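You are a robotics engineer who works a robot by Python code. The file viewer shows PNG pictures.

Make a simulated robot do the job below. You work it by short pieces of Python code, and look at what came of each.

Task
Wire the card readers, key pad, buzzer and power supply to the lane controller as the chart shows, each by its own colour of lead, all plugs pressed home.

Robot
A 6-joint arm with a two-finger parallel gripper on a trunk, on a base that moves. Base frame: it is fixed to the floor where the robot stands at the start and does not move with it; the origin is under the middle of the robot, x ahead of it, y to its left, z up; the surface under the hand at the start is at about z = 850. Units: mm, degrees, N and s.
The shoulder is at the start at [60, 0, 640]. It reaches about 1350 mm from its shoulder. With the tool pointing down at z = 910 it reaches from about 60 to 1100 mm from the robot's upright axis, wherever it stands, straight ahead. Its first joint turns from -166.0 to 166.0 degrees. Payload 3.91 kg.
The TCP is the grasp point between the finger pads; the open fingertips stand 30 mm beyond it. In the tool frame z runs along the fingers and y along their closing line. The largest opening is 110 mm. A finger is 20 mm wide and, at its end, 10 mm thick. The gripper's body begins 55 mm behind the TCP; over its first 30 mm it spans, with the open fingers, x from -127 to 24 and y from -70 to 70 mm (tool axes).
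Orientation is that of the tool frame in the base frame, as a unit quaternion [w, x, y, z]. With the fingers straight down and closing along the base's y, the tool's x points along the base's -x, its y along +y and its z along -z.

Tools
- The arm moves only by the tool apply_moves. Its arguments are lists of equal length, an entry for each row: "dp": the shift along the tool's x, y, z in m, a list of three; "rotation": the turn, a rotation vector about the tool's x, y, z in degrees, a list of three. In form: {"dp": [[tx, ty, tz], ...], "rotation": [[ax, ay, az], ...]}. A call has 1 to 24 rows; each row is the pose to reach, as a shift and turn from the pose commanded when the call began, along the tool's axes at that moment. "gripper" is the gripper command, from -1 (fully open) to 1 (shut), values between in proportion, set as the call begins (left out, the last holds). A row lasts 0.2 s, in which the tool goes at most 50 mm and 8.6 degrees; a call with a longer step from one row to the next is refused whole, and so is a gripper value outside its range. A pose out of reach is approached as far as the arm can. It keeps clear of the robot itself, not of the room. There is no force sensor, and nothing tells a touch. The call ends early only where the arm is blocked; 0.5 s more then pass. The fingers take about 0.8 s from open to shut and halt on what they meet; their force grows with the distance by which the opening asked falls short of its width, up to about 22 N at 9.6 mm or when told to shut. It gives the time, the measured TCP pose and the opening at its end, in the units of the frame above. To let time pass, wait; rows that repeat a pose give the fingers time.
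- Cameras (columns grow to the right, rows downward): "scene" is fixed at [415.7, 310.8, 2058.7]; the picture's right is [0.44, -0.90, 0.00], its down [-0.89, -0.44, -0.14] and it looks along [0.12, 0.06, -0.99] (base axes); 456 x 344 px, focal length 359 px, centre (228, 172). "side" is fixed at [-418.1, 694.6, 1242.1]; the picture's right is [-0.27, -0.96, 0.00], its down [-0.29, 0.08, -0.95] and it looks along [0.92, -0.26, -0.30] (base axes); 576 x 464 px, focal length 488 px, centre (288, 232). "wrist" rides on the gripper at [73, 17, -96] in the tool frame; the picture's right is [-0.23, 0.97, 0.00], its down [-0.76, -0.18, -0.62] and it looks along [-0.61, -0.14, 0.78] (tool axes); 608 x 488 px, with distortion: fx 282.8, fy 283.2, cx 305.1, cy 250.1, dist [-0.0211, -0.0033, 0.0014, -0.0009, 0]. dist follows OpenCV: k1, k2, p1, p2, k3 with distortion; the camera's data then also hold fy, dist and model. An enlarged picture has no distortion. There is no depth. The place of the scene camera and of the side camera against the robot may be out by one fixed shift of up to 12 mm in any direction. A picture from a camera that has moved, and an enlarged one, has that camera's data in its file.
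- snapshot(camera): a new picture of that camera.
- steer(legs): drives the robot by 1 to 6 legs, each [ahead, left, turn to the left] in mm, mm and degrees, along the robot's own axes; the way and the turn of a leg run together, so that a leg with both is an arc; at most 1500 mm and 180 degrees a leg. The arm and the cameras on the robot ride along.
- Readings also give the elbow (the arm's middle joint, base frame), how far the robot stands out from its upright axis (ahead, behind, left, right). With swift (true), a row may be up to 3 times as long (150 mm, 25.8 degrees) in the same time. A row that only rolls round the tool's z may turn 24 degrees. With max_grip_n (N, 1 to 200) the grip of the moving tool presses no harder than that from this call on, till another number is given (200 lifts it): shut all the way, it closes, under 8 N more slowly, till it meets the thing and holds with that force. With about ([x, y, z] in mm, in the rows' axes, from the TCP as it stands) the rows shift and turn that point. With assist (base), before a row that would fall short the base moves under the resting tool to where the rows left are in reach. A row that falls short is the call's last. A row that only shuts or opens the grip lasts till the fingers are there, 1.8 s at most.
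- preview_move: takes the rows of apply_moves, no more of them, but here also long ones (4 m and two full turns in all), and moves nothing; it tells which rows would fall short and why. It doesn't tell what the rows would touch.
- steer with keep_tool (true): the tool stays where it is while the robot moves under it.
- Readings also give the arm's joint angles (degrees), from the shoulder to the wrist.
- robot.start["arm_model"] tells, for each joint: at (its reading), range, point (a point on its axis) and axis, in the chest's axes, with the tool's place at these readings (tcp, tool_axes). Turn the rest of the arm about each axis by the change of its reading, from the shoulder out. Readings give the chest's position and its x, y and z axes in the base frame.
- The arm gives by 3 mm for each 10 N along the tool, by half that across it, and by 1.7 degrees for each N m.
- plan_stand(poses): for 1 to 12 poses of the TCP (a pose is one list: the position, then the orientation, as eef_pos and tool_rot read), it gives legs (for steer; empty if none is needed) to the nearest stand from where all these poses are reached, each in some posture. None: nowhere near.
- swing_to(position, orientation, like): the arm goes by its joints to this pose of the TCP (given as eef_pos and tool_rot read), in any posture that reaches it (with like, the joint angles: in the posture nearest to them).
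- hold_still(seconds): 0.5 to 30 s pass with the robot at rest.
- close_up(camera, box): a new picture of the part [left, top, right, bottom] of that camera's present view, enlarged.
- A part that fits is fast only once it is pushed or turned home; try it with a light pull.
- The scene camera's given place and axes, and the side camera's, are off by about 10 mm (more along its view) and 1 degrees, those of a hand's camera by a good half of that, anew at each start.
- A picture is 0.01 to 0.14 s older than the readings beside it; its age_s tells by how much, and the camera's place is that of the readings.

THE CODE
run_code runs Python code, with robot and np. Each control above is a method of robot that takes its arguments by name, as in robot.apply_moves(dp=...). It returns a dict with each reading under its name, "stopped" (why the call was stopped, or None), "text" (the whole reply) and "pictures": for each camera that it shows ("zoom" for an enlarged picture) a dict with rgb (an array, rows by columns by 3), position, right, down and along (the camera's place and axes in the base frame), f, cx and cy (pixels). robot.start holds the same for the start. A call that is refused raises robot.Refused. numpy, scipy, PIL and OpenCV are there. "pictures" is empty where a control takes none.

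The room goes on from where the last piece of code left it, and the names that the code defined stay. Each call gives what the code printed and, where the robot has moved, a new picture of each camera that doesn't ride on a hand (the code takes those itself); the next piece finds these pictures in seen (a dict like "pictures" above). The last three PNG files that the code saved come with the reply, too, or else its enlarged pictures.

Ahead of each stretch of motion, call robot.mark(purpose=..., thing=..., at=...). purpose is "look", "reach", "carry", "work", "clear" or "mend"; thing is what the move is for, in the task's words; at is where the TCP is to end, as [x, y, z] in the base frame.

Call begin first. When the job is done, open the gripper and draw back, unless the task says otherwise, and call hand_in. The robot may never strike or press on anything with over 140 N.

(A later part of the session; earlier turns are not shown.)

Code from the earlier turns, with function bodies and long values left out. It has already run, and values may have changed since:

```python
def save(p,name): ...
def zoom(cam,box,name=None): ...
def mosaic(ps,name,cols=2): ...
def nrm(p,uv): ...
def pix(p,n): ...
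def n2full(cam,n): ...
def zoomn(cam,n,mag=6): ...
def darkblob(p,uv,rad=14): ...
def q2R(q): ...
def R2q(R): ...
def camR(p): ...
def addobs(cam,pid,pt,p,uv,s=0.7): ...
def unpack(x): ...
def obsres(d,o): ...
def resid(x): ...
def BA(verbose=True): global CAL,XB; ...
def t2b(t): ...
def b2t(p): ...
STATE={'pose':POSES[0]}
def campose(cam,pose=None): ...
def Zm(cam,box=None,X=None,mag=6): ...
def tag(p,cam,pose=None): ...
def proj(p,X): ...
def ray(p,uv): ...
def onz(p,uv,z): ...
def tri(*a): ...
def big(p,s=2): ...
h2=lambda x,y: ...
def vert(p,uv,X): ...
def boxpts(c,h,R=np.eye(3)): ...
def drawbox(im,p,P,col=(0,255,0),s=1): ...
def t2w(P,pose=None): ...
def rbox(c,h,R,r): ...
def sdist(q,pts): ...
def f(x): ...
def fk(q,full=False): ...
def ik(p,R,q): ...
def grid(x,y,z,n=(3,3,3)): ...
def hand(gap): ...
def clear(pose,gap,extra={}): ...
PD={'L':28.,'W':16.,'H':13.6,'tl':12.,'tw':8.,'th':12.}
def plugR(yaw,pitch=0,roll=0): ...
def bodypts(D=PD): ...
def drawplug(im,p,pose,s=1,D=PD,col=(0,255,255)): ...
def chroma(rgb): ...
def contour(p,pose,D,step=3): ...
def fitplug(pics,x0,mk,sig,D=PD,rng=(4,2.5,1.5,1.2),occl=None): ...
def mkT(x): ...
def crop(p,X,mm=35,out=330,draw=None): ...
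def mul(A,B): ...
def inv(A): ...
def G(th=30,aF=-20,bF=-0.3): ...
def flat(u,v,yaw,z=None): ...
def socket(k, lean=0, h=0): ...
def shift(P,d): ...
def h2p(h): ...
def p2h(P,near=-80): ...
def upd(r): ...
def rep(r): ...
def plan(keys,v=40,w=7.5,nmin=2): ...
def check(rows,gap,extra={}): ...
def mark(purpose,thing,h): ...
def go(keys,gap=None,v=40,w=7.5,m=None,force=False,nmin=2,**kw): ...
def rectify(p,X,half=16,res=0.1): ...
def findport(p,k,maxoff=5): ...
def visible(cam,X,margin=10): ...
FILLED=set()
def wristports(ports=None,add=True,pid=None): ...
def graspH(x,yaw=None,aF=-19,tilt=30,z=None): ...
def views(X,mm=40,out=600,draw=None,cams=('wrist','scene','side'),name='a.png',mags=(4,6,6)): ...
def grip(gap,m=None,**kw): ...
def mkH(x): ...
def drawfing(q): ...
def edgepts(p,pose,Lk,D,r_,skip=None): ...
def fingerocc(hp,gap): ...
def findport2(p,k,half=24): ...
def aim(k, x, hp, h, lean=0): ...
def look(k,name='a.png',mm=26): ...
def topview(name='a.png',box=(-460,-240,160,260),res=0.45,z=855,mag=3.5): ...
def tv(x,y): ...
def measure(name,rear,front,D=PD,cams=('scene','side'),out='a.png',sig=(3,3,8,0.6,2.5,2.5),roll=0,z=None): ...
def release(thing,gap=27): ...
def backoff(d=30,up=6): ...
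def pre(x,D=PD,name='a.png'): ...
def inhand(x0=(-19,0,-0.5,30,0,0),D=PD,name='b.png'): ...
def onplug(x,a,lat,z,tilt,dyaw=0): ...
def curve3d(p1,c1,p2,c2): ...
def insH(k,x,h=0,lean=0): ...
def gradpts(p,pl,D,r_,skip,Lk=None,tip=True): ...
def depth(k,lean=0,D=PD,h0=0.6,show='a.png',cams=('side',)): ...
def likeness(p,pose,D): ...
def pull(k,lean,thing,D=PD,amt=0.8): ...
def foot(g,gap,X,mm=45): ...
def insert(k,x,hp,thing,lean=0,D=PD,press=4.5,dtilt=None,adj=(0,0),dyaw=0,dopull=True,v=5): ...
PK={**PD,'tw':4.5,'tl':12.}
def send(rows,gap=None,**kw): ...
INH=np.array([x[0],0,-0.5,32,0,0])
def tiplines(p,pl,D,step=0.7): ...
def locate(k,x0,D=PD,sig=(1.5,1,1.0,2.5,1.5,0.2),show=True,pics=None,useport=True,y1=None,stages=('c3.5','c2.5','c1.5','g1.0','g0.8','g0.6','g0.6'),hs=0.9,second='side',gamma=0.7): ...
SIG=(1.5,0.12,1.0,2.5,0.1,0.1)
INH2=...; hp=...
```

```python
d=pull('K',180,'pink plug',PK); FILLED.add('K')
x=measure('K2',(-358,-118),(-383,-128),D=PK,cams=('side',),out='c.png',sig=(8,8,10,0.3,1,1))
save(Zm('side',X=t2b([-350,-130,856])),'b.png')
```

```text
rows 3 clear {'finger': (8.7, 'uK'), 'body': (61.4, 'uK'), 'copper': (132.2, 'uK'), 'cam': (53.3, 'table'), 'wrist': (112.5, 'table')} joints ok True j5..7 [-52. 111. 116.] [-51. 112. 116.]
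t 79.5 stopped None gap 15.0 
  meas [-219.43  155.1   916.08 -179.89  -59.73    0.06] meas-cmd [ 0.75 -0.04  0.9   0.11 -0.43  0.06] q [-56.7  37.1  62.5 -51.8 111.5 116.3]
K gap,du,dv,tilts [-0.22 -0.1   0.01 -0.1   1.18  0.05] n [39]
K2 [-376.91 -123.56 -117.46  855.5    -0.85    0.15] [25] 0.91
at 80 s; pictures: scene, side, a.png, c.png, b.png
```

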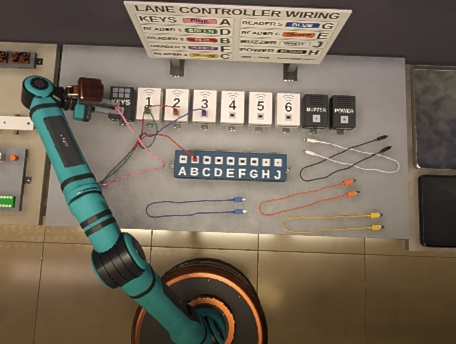

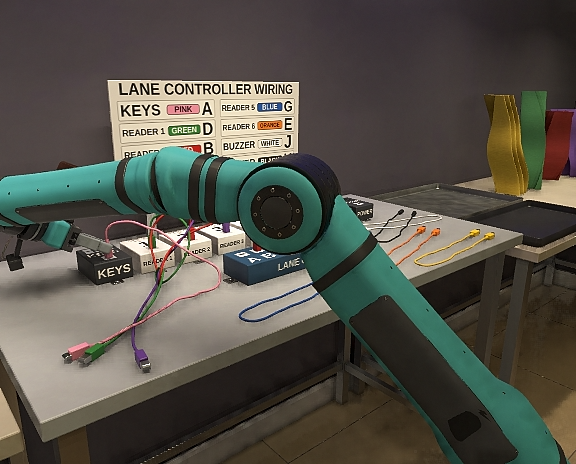

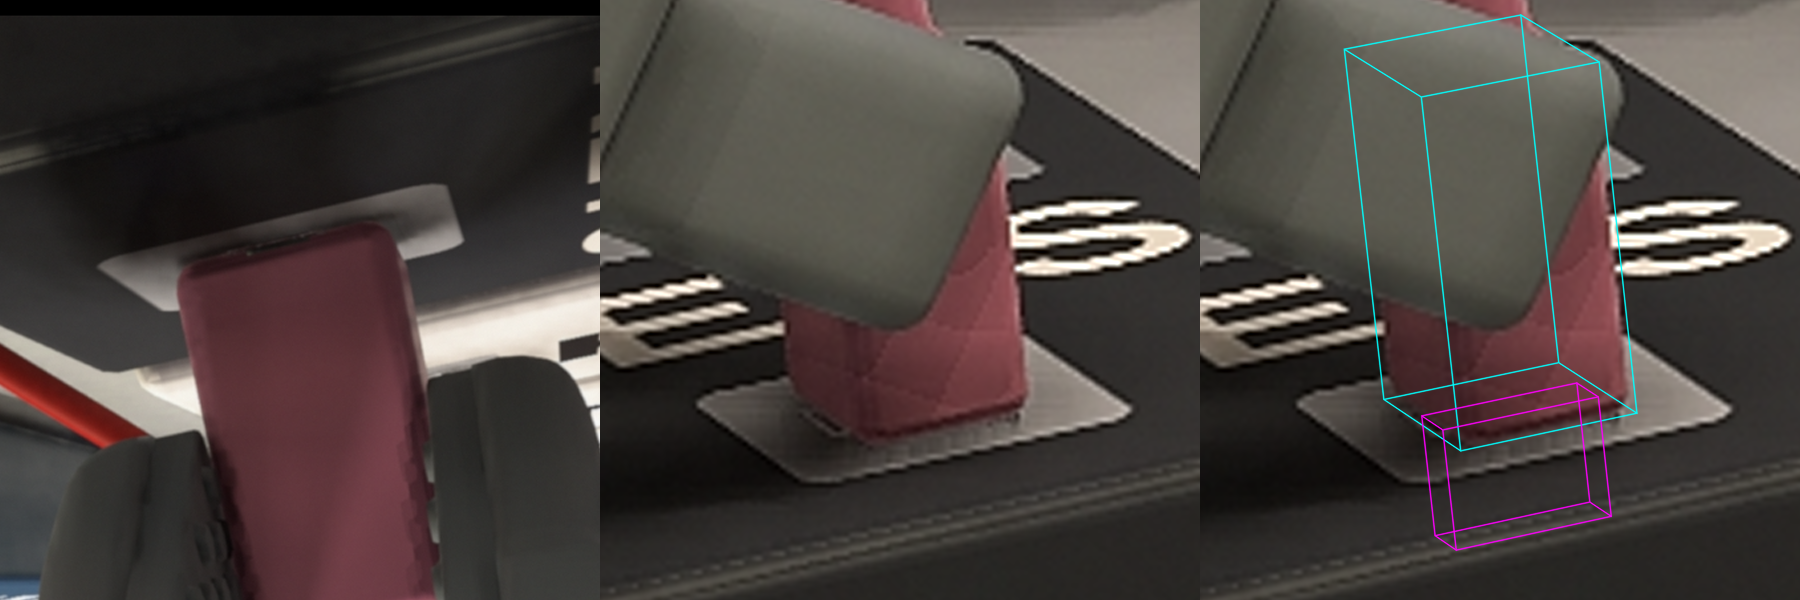

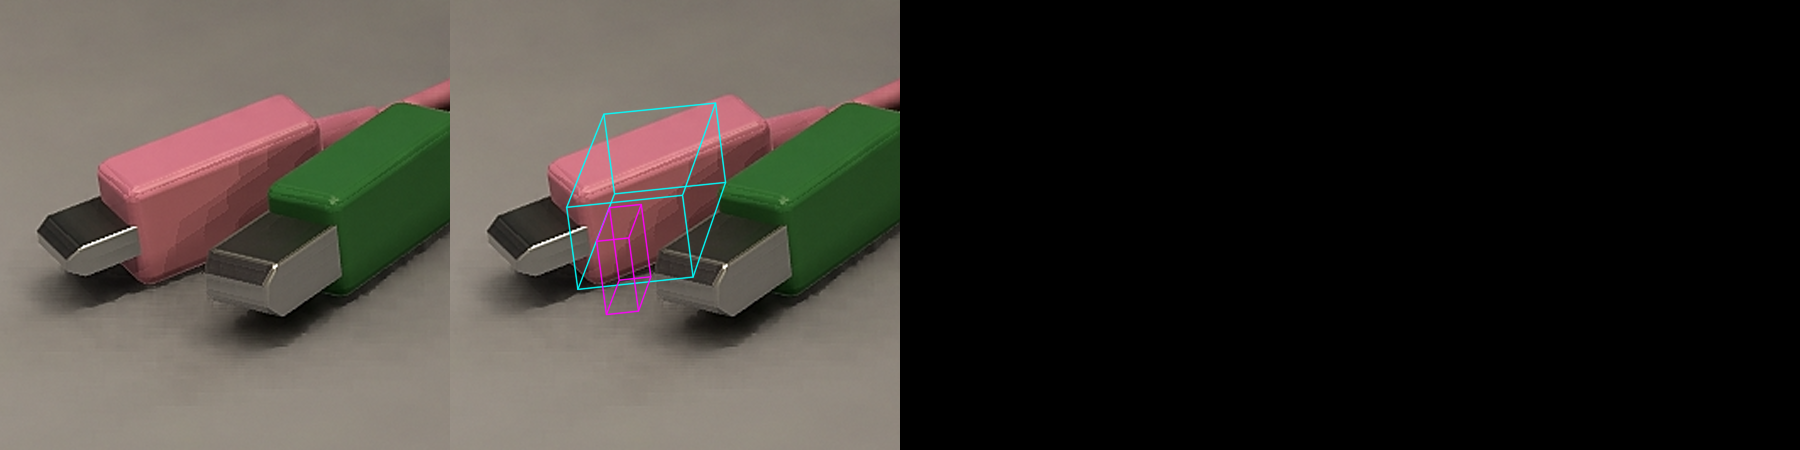

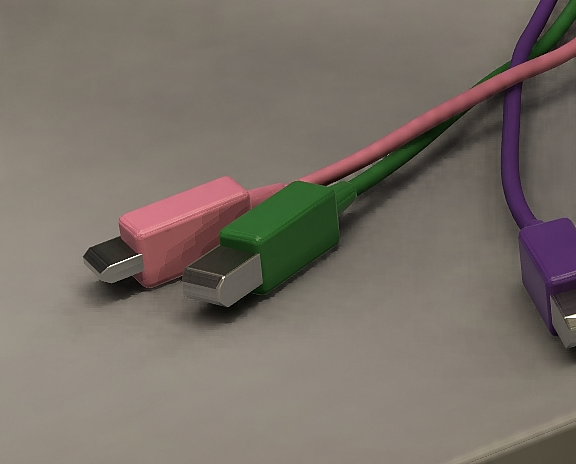

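```python
def rolled(D): return {**D,'W':D['H'],'H':D['W'],'tw':D['th'],'th':D['tw']}
PKr=rolled(PK); PDr=rolled(PD)
p=Zm('side',X=t2b([-350,-130,856]))
F=b2t(onz(p,(129,226),864.5)); Rr=b2t(onz(p,(239,185),864.5)); print(F,Rr)
x=measure('K2',Rr[:2],F[:2],D=PKr,cams=('side',),out='a.png',sig=(3,3,6,0.2,1,0.5))
STATE['col']='green'
F=b2t(onz(p,(240,234),864.5)); Rr=b2t(onz(p,(317,185),864.5)); print(F,Rr)
xg=measure('G1',Rr[:2],F[:2],D=PDr,cams=('side',),out='b.png',sig=(3,3,6,0.2,1,0.5)); STATE['col']='pink'
```

```text
[-382.543 -116.855  864.5  ] [-355.735 -113.9    864.5  ]
K2 [-382.95 -115.59 -181.04  856.71    5.17   -0.16] [47] 0.39
[-363.398 -137.255  864.5  ] [-341.012 -125.952  864.5  ]
G1 [-363.86 -136.73 -149.89  856.62   -0.78    0.01] [56] 0.3
at 80 s; pictures: a.png, b.png
```

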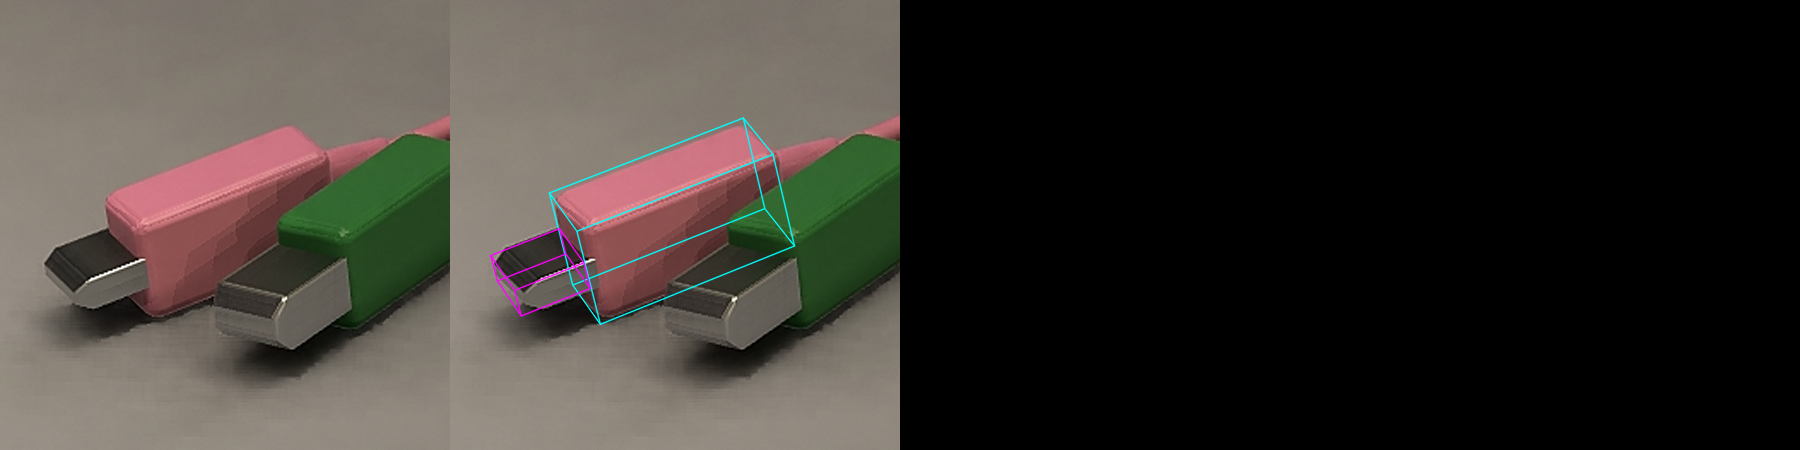

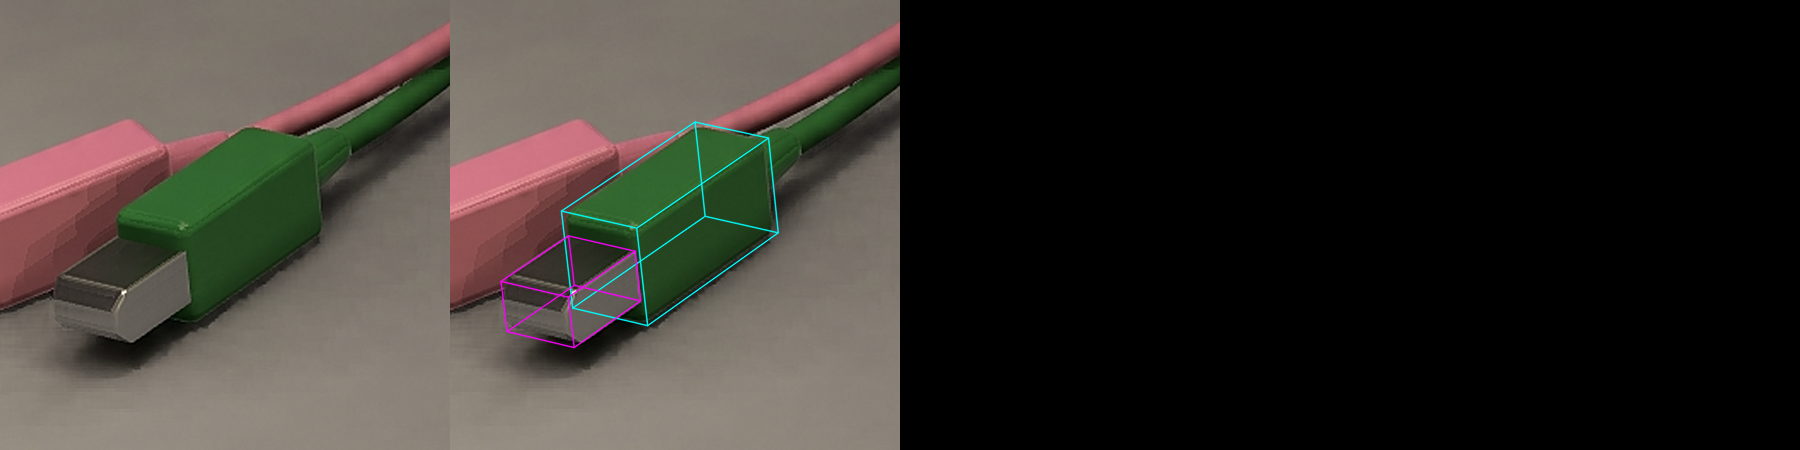

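```python
x=np.array([-383,-116,-178,857,3,0]); g=onplug(x,3,0,854.5,12)
release('pink plug in key pad',21)
b=backoff(24,6); b[4]+=5
r=go([b,[-290,110,965,-180,-30],[-375,-70,945,-179,8],g+[0,0,48,0,0,0],g+[0,0,24,0,0,0]],gap=21,v=[22,38,42,38,20],m=('reach','second pink plug'))
x=measure('K2',onplug(x,-27,0,0,0)[:2],x[:2],D=PKr,cams=('wrist','side'),out='b.png')
STATE['col']='green'; xg=measure('G1',onplug(xg,-27,0,0,0)[:2],xg[:2],D=PDr,cams=('wrist','side'),out='c.png'); STATE['col']='pink'
g=onplug(x,3,0,854.5,12); foot(g,17.5,t2b(g[:3]+[10,-5,0]))
```

```text
t 80.2 stopped None gap 21.1 
  meas [-221.41  154.41  915.14 -180.04  -59.42    0.19] meas-cmd [-1.24 -0.73 -0.04 -0.04 -0.12  0.19] q [-56.7  37.   62.6 -51.5 111.4 116.4]
rows 14 clear {'finger': (20.7, 'uK'), 'body': (77.0, 'uK'), 'copper': (76.7, 'table'), 'cam': (70.4, 'table'), 'wrist': (129.9, 'table')} joints ok True j5..7 [-50.  67. 115.] [ 10. 113. 124.]
t 83.5 stopped None gap 21.1 
  meas [-386.99 -115.14  878.26 -178.03   12.07   -0.1 ] meas-cmd [-0.99  0.97 -0.24 -0.03  0.07 -0.1 ] q [-62.7   8.7  97.5  10.4  66.8 122.6]
K2 [-381.49 -116.73 -175.62  857.03    3.53   -1.01] [63, 35] 0.31
G1 [-364.45 -139.11 -149.36  857.87   -1.01    0.94] [37, 55] 0.26
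at 83 s; pictures: scene, side, b.png, c.png, a.png
```

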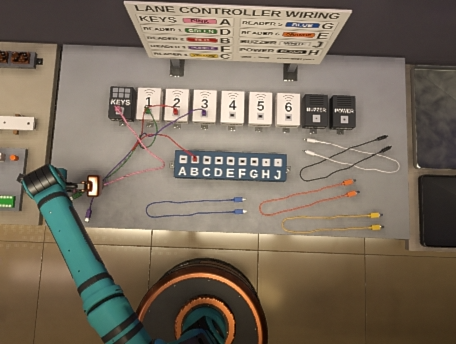

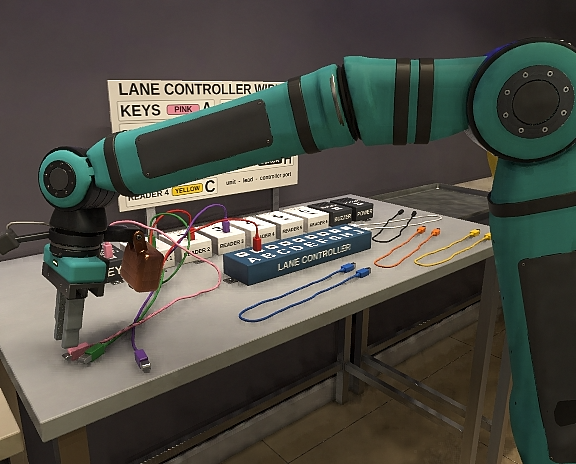

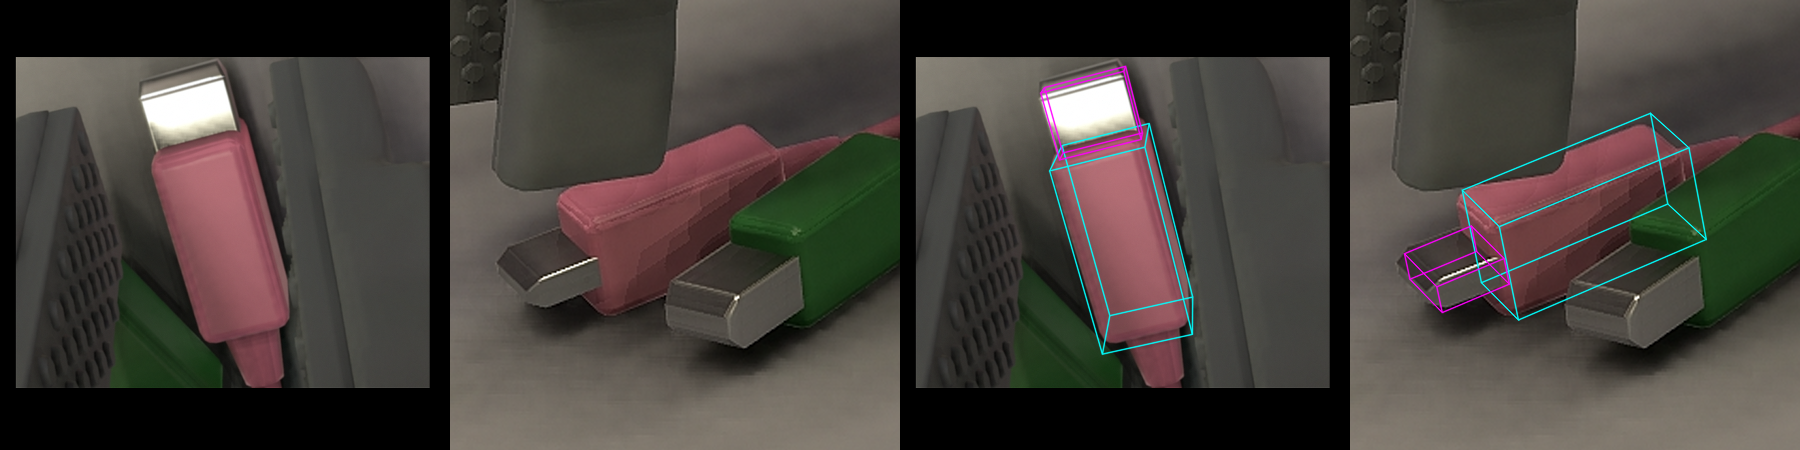

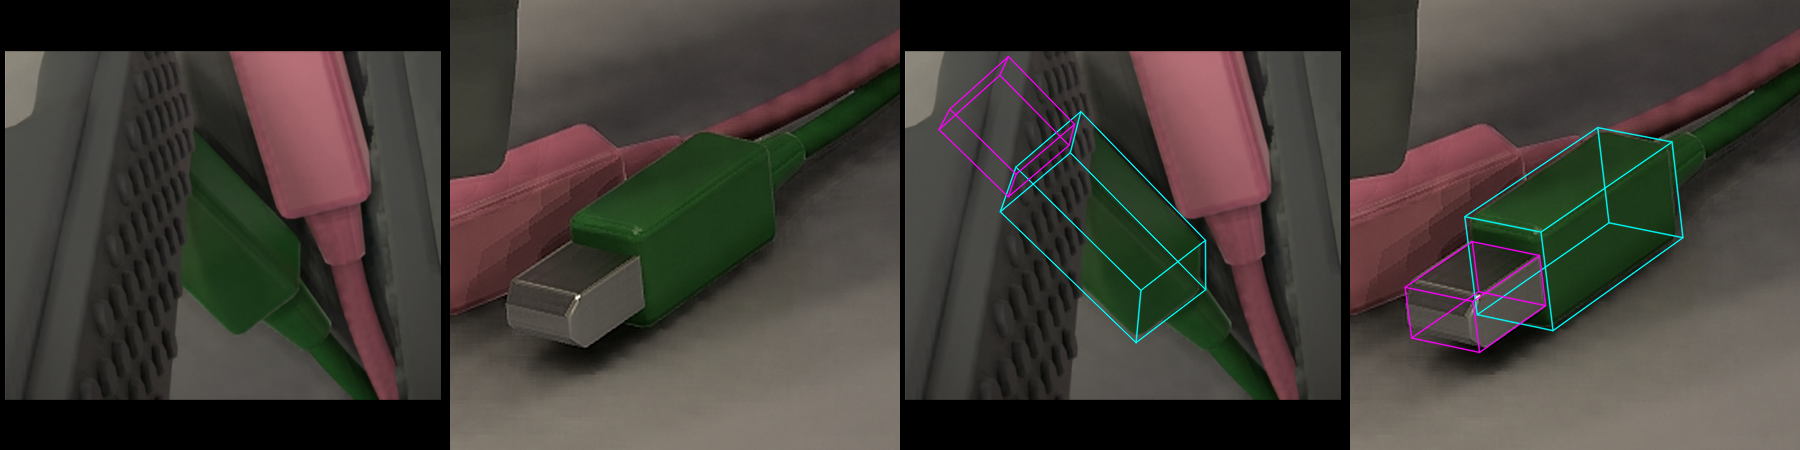

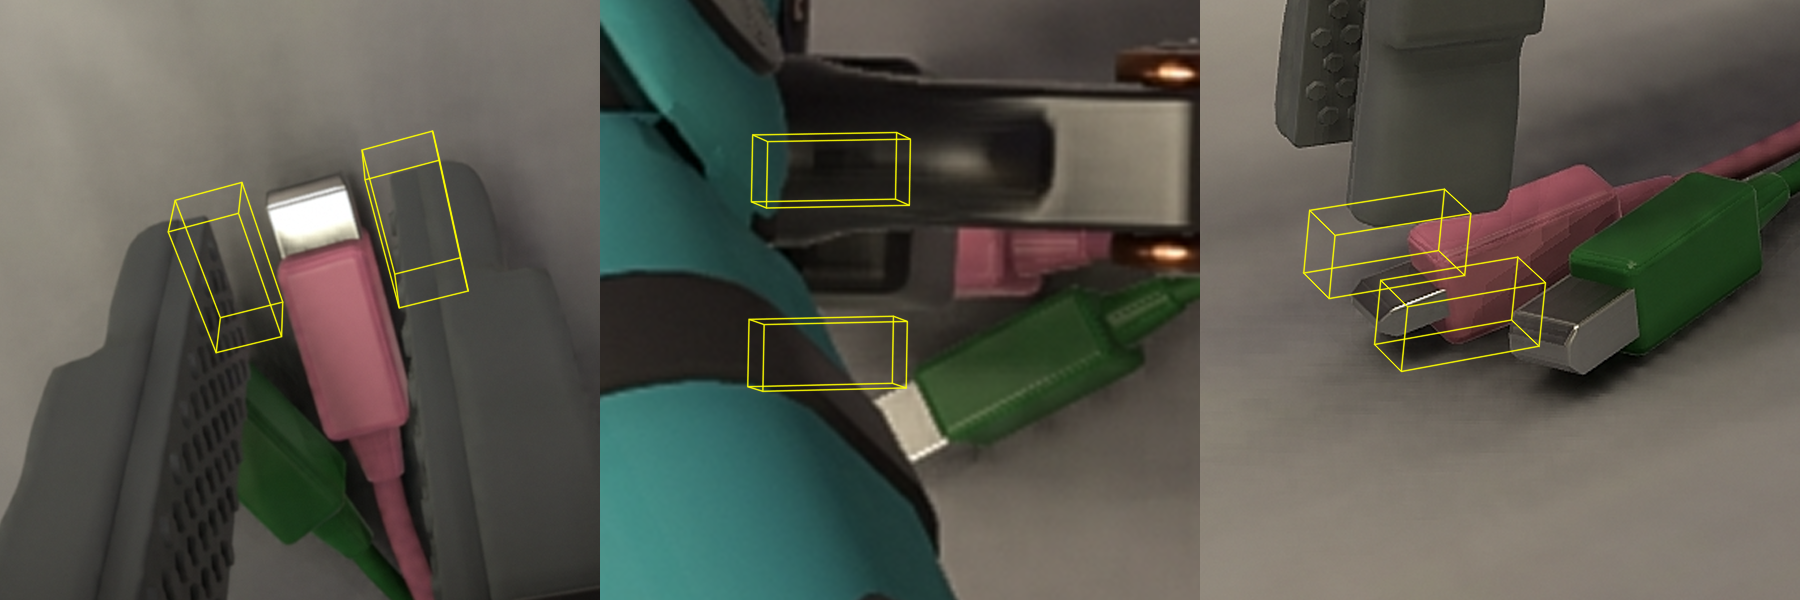

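```python
x=np.array([-382,-116.5,-176,857,3,0]); g=onplug(x,3.5,0,854.5,12)
r=go([g],gap=17.5,v=9,m=('reach','second pink plug'))
r=grip(7)
r=go([g+[-4,17,0.8,0,0,0]],v=8,m=('work','slide pink plug clear of the green one'))
r=grip(20,m=('reach','second pink plug'))
x=measure('K2',onplug(x,-27,0,0,0)[:2]+[-4,17],x[:2]+[-4,17],D=PKr,cams=('wrist','side'),out='b.png')
g=graspH(x,tilt=27,aF=-18,z=857.5); foot(g,20,t2b(g[:3]))
```

```text
rows 4 clear {'finger': (3.4, 'table'), 'body': (83.7, 'table'), 'copper': (52.7, 'table'), 'cam': (148.2, 'table'), 'wrist': (164.9, 'table')} joints ok True j5..7 [ 10.  65. 120.] [ 11.  67. 122.]
t 84.7 stopped None gap 17.2 
  meas [-385.65 -115.22  854.64 -176.04   11.83    0.09] meas-cmd [-0.16  1.52  0.14 -0.04 -0.17  0.09] q [-62.5   9.3  99.3  10.9  65.  119.9]
t 85.3 stopped None gap 12.1 
  meas [-386.07 -115.06  854.93 -176.05   11.78    0.19] meas-cmd [-0.58  1.68  0.43 -0.05 -0.22  0.19] q [-62.6   9.4  99.1  10.9  65.2 120. ]
rows 4 clear {'finger': (3.6, 'table'), 'body': (83.8, 'table'), 'copper': (52.9, 'table'), 'cam': (148.3, 'table'), 'wrist': (165.1, 'table')} joints ok True j5..7 [ 11.  65. 120.] [ 11.  66. 120.]
t 86.7 stopped None gap 12.1 
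  meas [-391.53 -100.12  855.84 -176.06   11.82    0.35] meas-cmd [-2.03 -0.38  0.54 -0.06 -0.18  0.35] q [-62.1  10.8  97.3  10.9  65.8 119.6]
t 87.5 stopped None gap 20.3 
  meas [-391.78  -99.92  856.03 -176.     11.75   -0.23] meas-cmd [-2.29 -0.18  0.73 -0.   -0.25 -0.23] q [-62.2  10.6  97.4  10.6  65.4 119.7]
K2 [-386.6  -100.47 -175.28  856.51    1.01   -0.69] [50, 29] 0.28
at 88 s; pictures: scene, side, b.png, a.png
```

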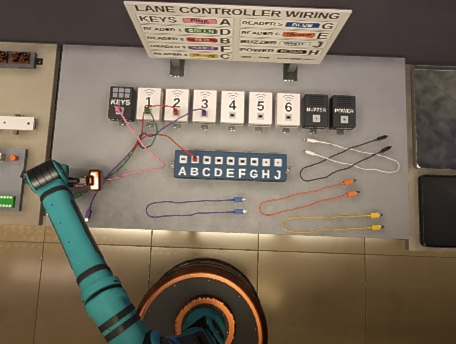

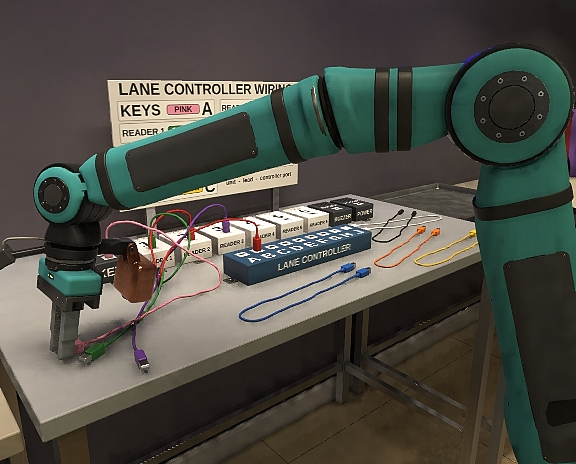

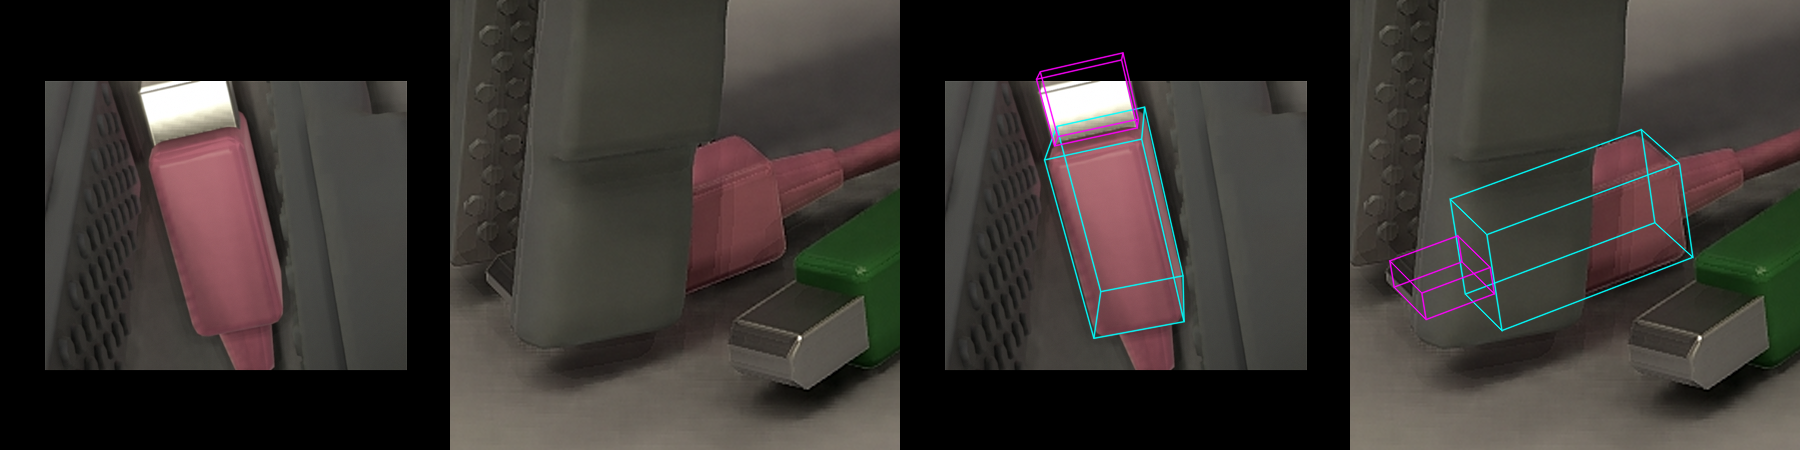

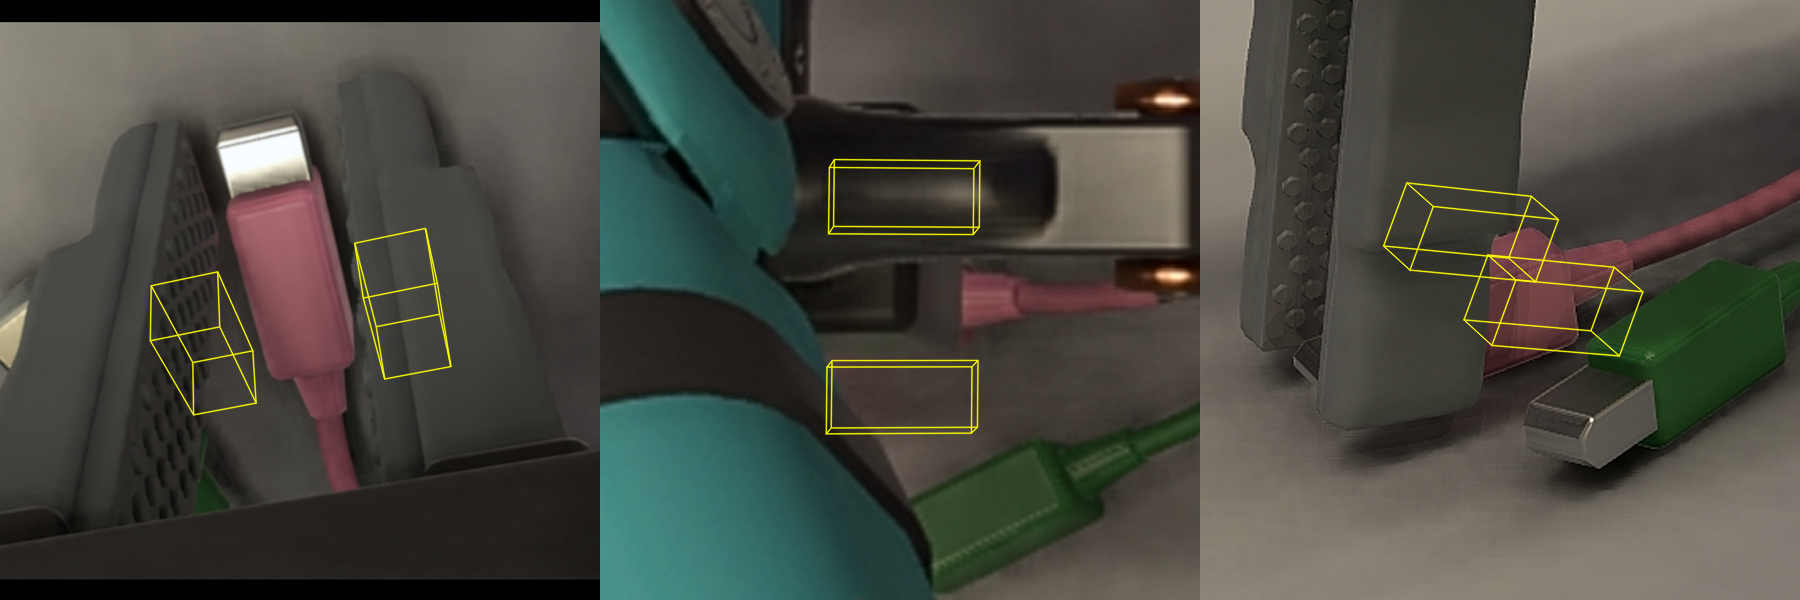

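```python
g=graspH(x,tilt=28,aF=-18,z=857.5)
r=go([g],gap=20,v=10,m=('reach','second pink plug'))
r=grip(0)
x=inhand((-18,0,0,30,0,0),D=PKr); INH=np.array([x[0],0,0,30,0,0])
h=insH('A',INH,19,-90); print(h)
keys=[g+[0,0,45,0,-3,0],[-325,-120,965,-135,15],[-175,-130,990,-88,-5],[-30,-60,985,-88,-42],h+[0,-3,16,0,2,0],h]
rows=plan(keys,[25,38,38,35,25,12]); q=STATE['q'].copy()
for P in rows: q=ik(*P,q); print(np.round(q),end=' ')
```

```text
rows 4 clear {'finger': (3.8, 'table'), 'body': (72.3, 'table'), 'copper': (16.2, 'table'), 'cam': (151.8, 'table'), 'wrist': (145.3, 'table')} joints ok True j5..7 [ 14.  59. 104.] [ 29.  64. 117.]
t 88.8 stopped None gap 20.3 
  meas [-368.48  -98.98  857.83 -175.38   28.06   -0.04] meas-cmd [ 0.18 -0.    0.33 -0.1   0.06 -0.04] q [-56.    7.3 103.8  29.2  58.7 103.6]
t 89.4 stopped None gap 11.8 
  meas [-368.76  -98.64  858.23 -175.38   28.06   -0.04] meas-cmd [-0.1   0.35  0.73 -0.1   0.06 -0.04] q [-56.    7.4 103.7  29.3  58.9 103.6]
inhand [-19.1    0.2   -0.06  29.98  -0.11  -0.72] [45] 0.29
[  0.      0.    932.132 -90.    -60.     -0.   ]
[-56.   7. 102.  28.  61. 105.] [-57.   7. 100.  25.  63. 108.] [-57.   7.  96.  22.  68. 107.] [-57.   7.  94.  21.  73. 102.] [-57.   8.  93.  20.  77.  96.] [-57.   8.  91.  19.  80.  90.] [-57.   8.  90.  17.  83.  84.] [-57.   8.  90.  15.  86.  77.] [-57.   8.  89.  13.  87.  71.] [-57.   7.  89.  10.  88.  64.] [-57.   6.  90.   8.  89.  57.] [-56.   5.  91.   6.  89.  50.] [-56.   4.  92.   4.  88.  43.] [-55.   1.  94.   2.  87.  35.] [-53.  -2.  97.  -1.  83.  28.] [-51.  -5. 101.  -3.  77.  25.] [-49.  -8. 104.  -6.  70.  23.] [-46. -11. 108.  -8.  62.  22.] [-43. -13. 111. -10.  54.  20.] [-40. -14. 114. -11.  45.  19.] [-38. -15. 117. -13.  36.  19.] [-37. -14. 119. -17.  28.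  22.] [-35. -13. 121. -25.  20.  29.] [-35. -12. 123. -39.  14.  44.] [-35. -11. 125. -51.  12.  56.] [-35. -11. 125. -55.  11.  60.]
at 89 s; pictures: scene, side, b.png
```

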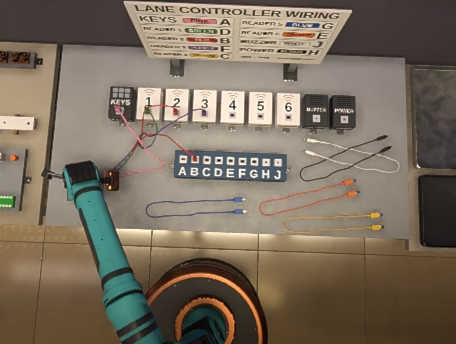

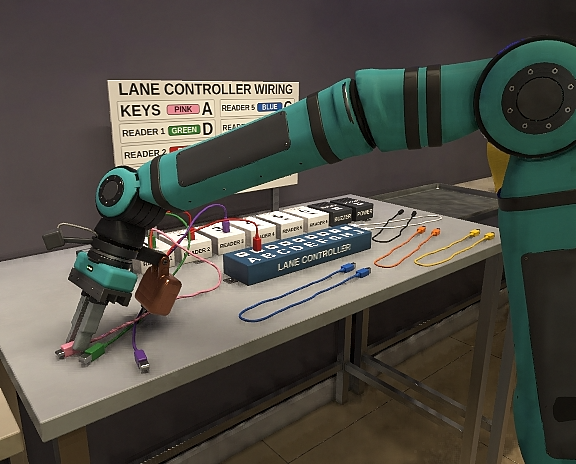

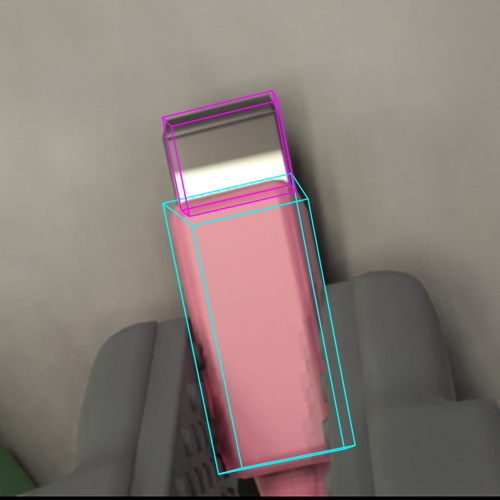

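```python
r=go(keys,v=[28,42,42,38,28,14],w=8.2,m=('carry','pink plug to port A'))
topview('c.png')
INH2,hp=locate('A',INH,D=PKr,sig=SIG)
```

```text
rows 23 clear {'finger': (19.0, 'table'), 'body': (65.1, 'ctrl'), 'copper': (33.5, 'table'), 'cam': (72.0, 'table'), 'wrist': (131.1, 'table')} joints ok True j5..7 [-55.  11.  19.] [ 28.  89. 108.]
t 94.5 stopped None gap 0.0 
  meas [ -0.08  -0.58 931.44 -90.44 -59.86  -0.62] meas-cmd [-0.08 -0.58 -0.69 -0.44  0.14 -0.62] q [-34.8 -11.3 125.1 -53.1  10.8  57.8]
port in wrist [ 0.57  4.99 13.63  5.75]
n [0, 7] inhand [-19.1    0.01  -0.89  27.89   0.    -0.  ] true-cmd [-0.11 -0.92 -1.25 -0.02  0.04 -0.02] dil [ 0.    0.    0.    0.    0.   -0.02  0.    0.  ]
tip-socket [-0.1  -2.87  8.5 ] axis lean uv deg [-0.01 -2.15] b dir -90.0
at 94 s; pictures: scene, side, c.png, a.png
```

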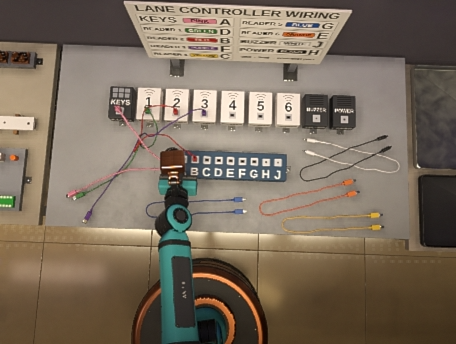

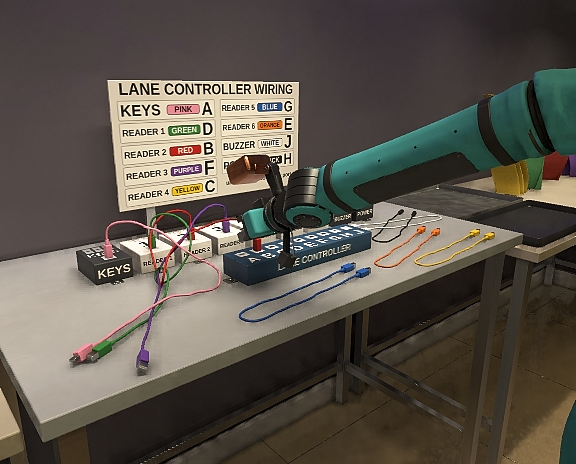

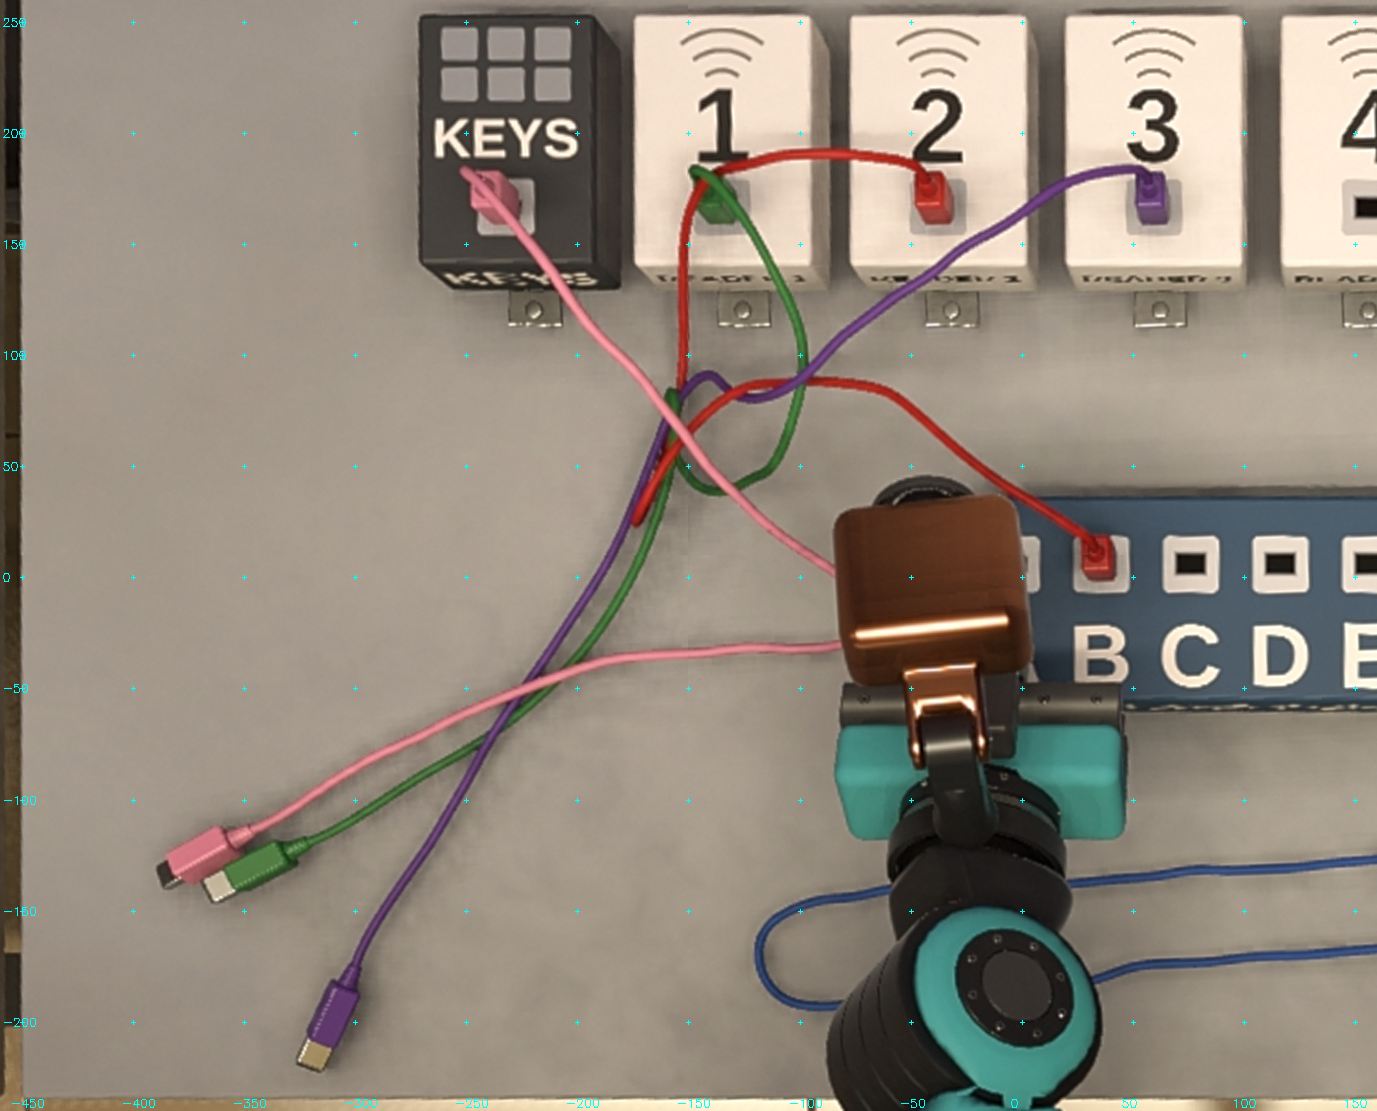

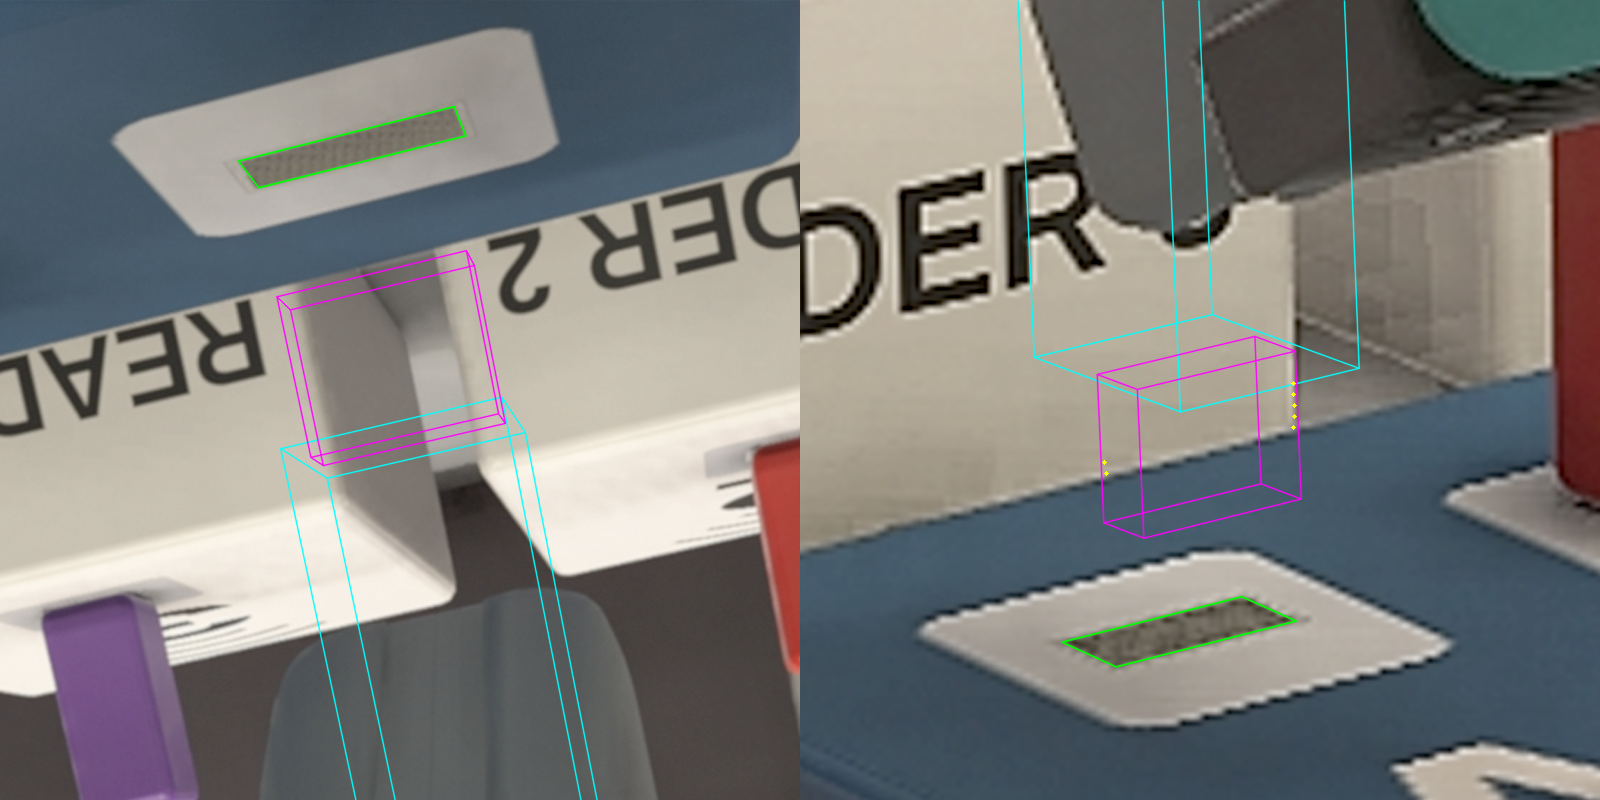

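```python
topview('a.png',box=(-420,-235,-240,-60),res=0.19,z=857,mag=6)
mosaic([Zm('side',X=t2b([-345,-150,856])),Zm('side',X=t2b([-170,20,890]),mag=4.5)],'b.png',2)
```

```text
at 94 s; pictures: a.png, b.png
```

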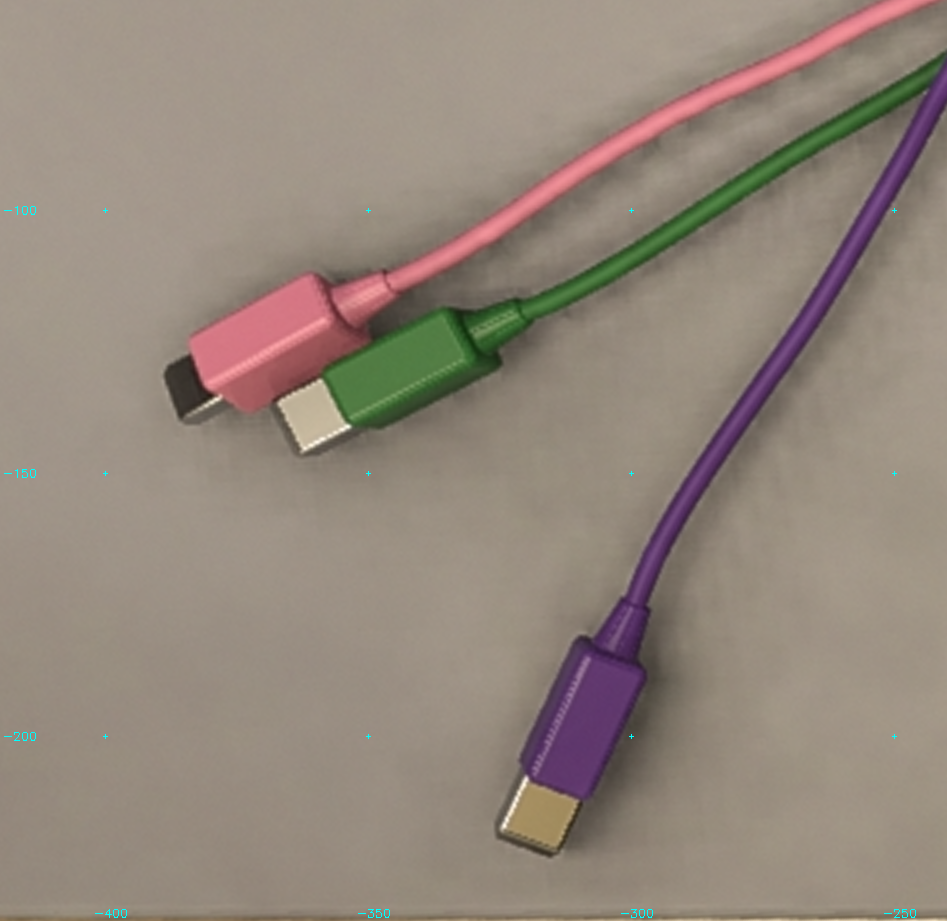

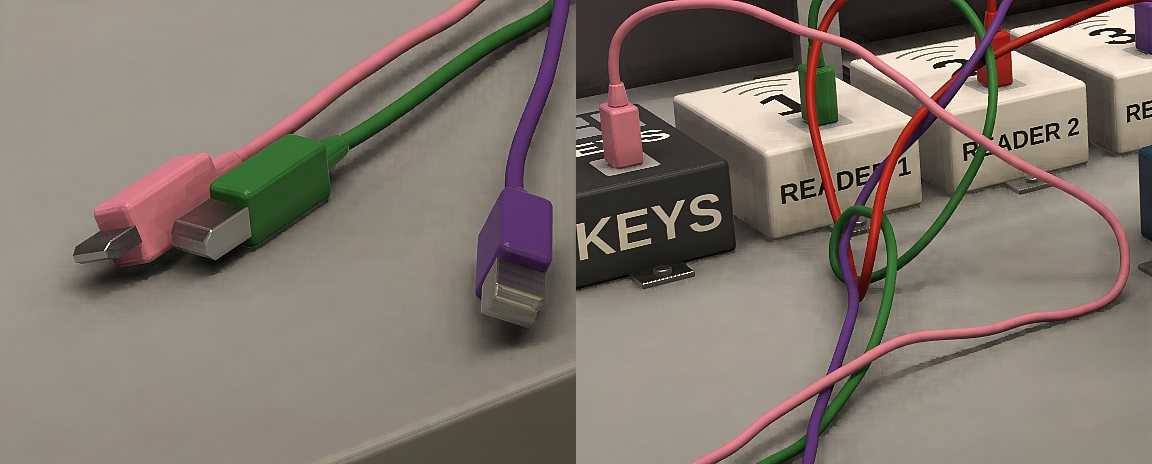

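```python
STATE['col']='pink'
x=measure('K2',tv(340,308),tv(215,377),D=PKr,out='a.png',sig=(3,3,6,1,4,15),roll=15)
STATE['col']='green'
xg=measure('G1',tv(470,337),tv(348,402),D=PDr,out='b.png',sig=(3,3,6,1,4,10)); STATE['col']='pink'
g=onplug(x,7.5,0,854.5,12)
ps=[Zm(c,X=t2b([-370,-132,856])) for c in ('scene','side')]; qs=[crop(p,t2b([-370,-132,856]),40,700) for p in ps]
for q in qs:
    for sg in (1,-1): drawbox(q['rgb'],q,t2w(boxpts(np.array([0,sg*(9.5+5),25]),np.array([10,5,5])),h2p(g)),(255,255,0))
mosaic(qs,'c.png',2)
```

```text
K2 [-377.84 -132.41 -146.19  858.87   -4.05   13.56] [52, 44] 0.33
G1 [-353.06 -135.38 -152.79  856.43    0.55   -2.93] [50, 59] 0.33
at 94 s; pictures: a.png, b.png, c.png
```

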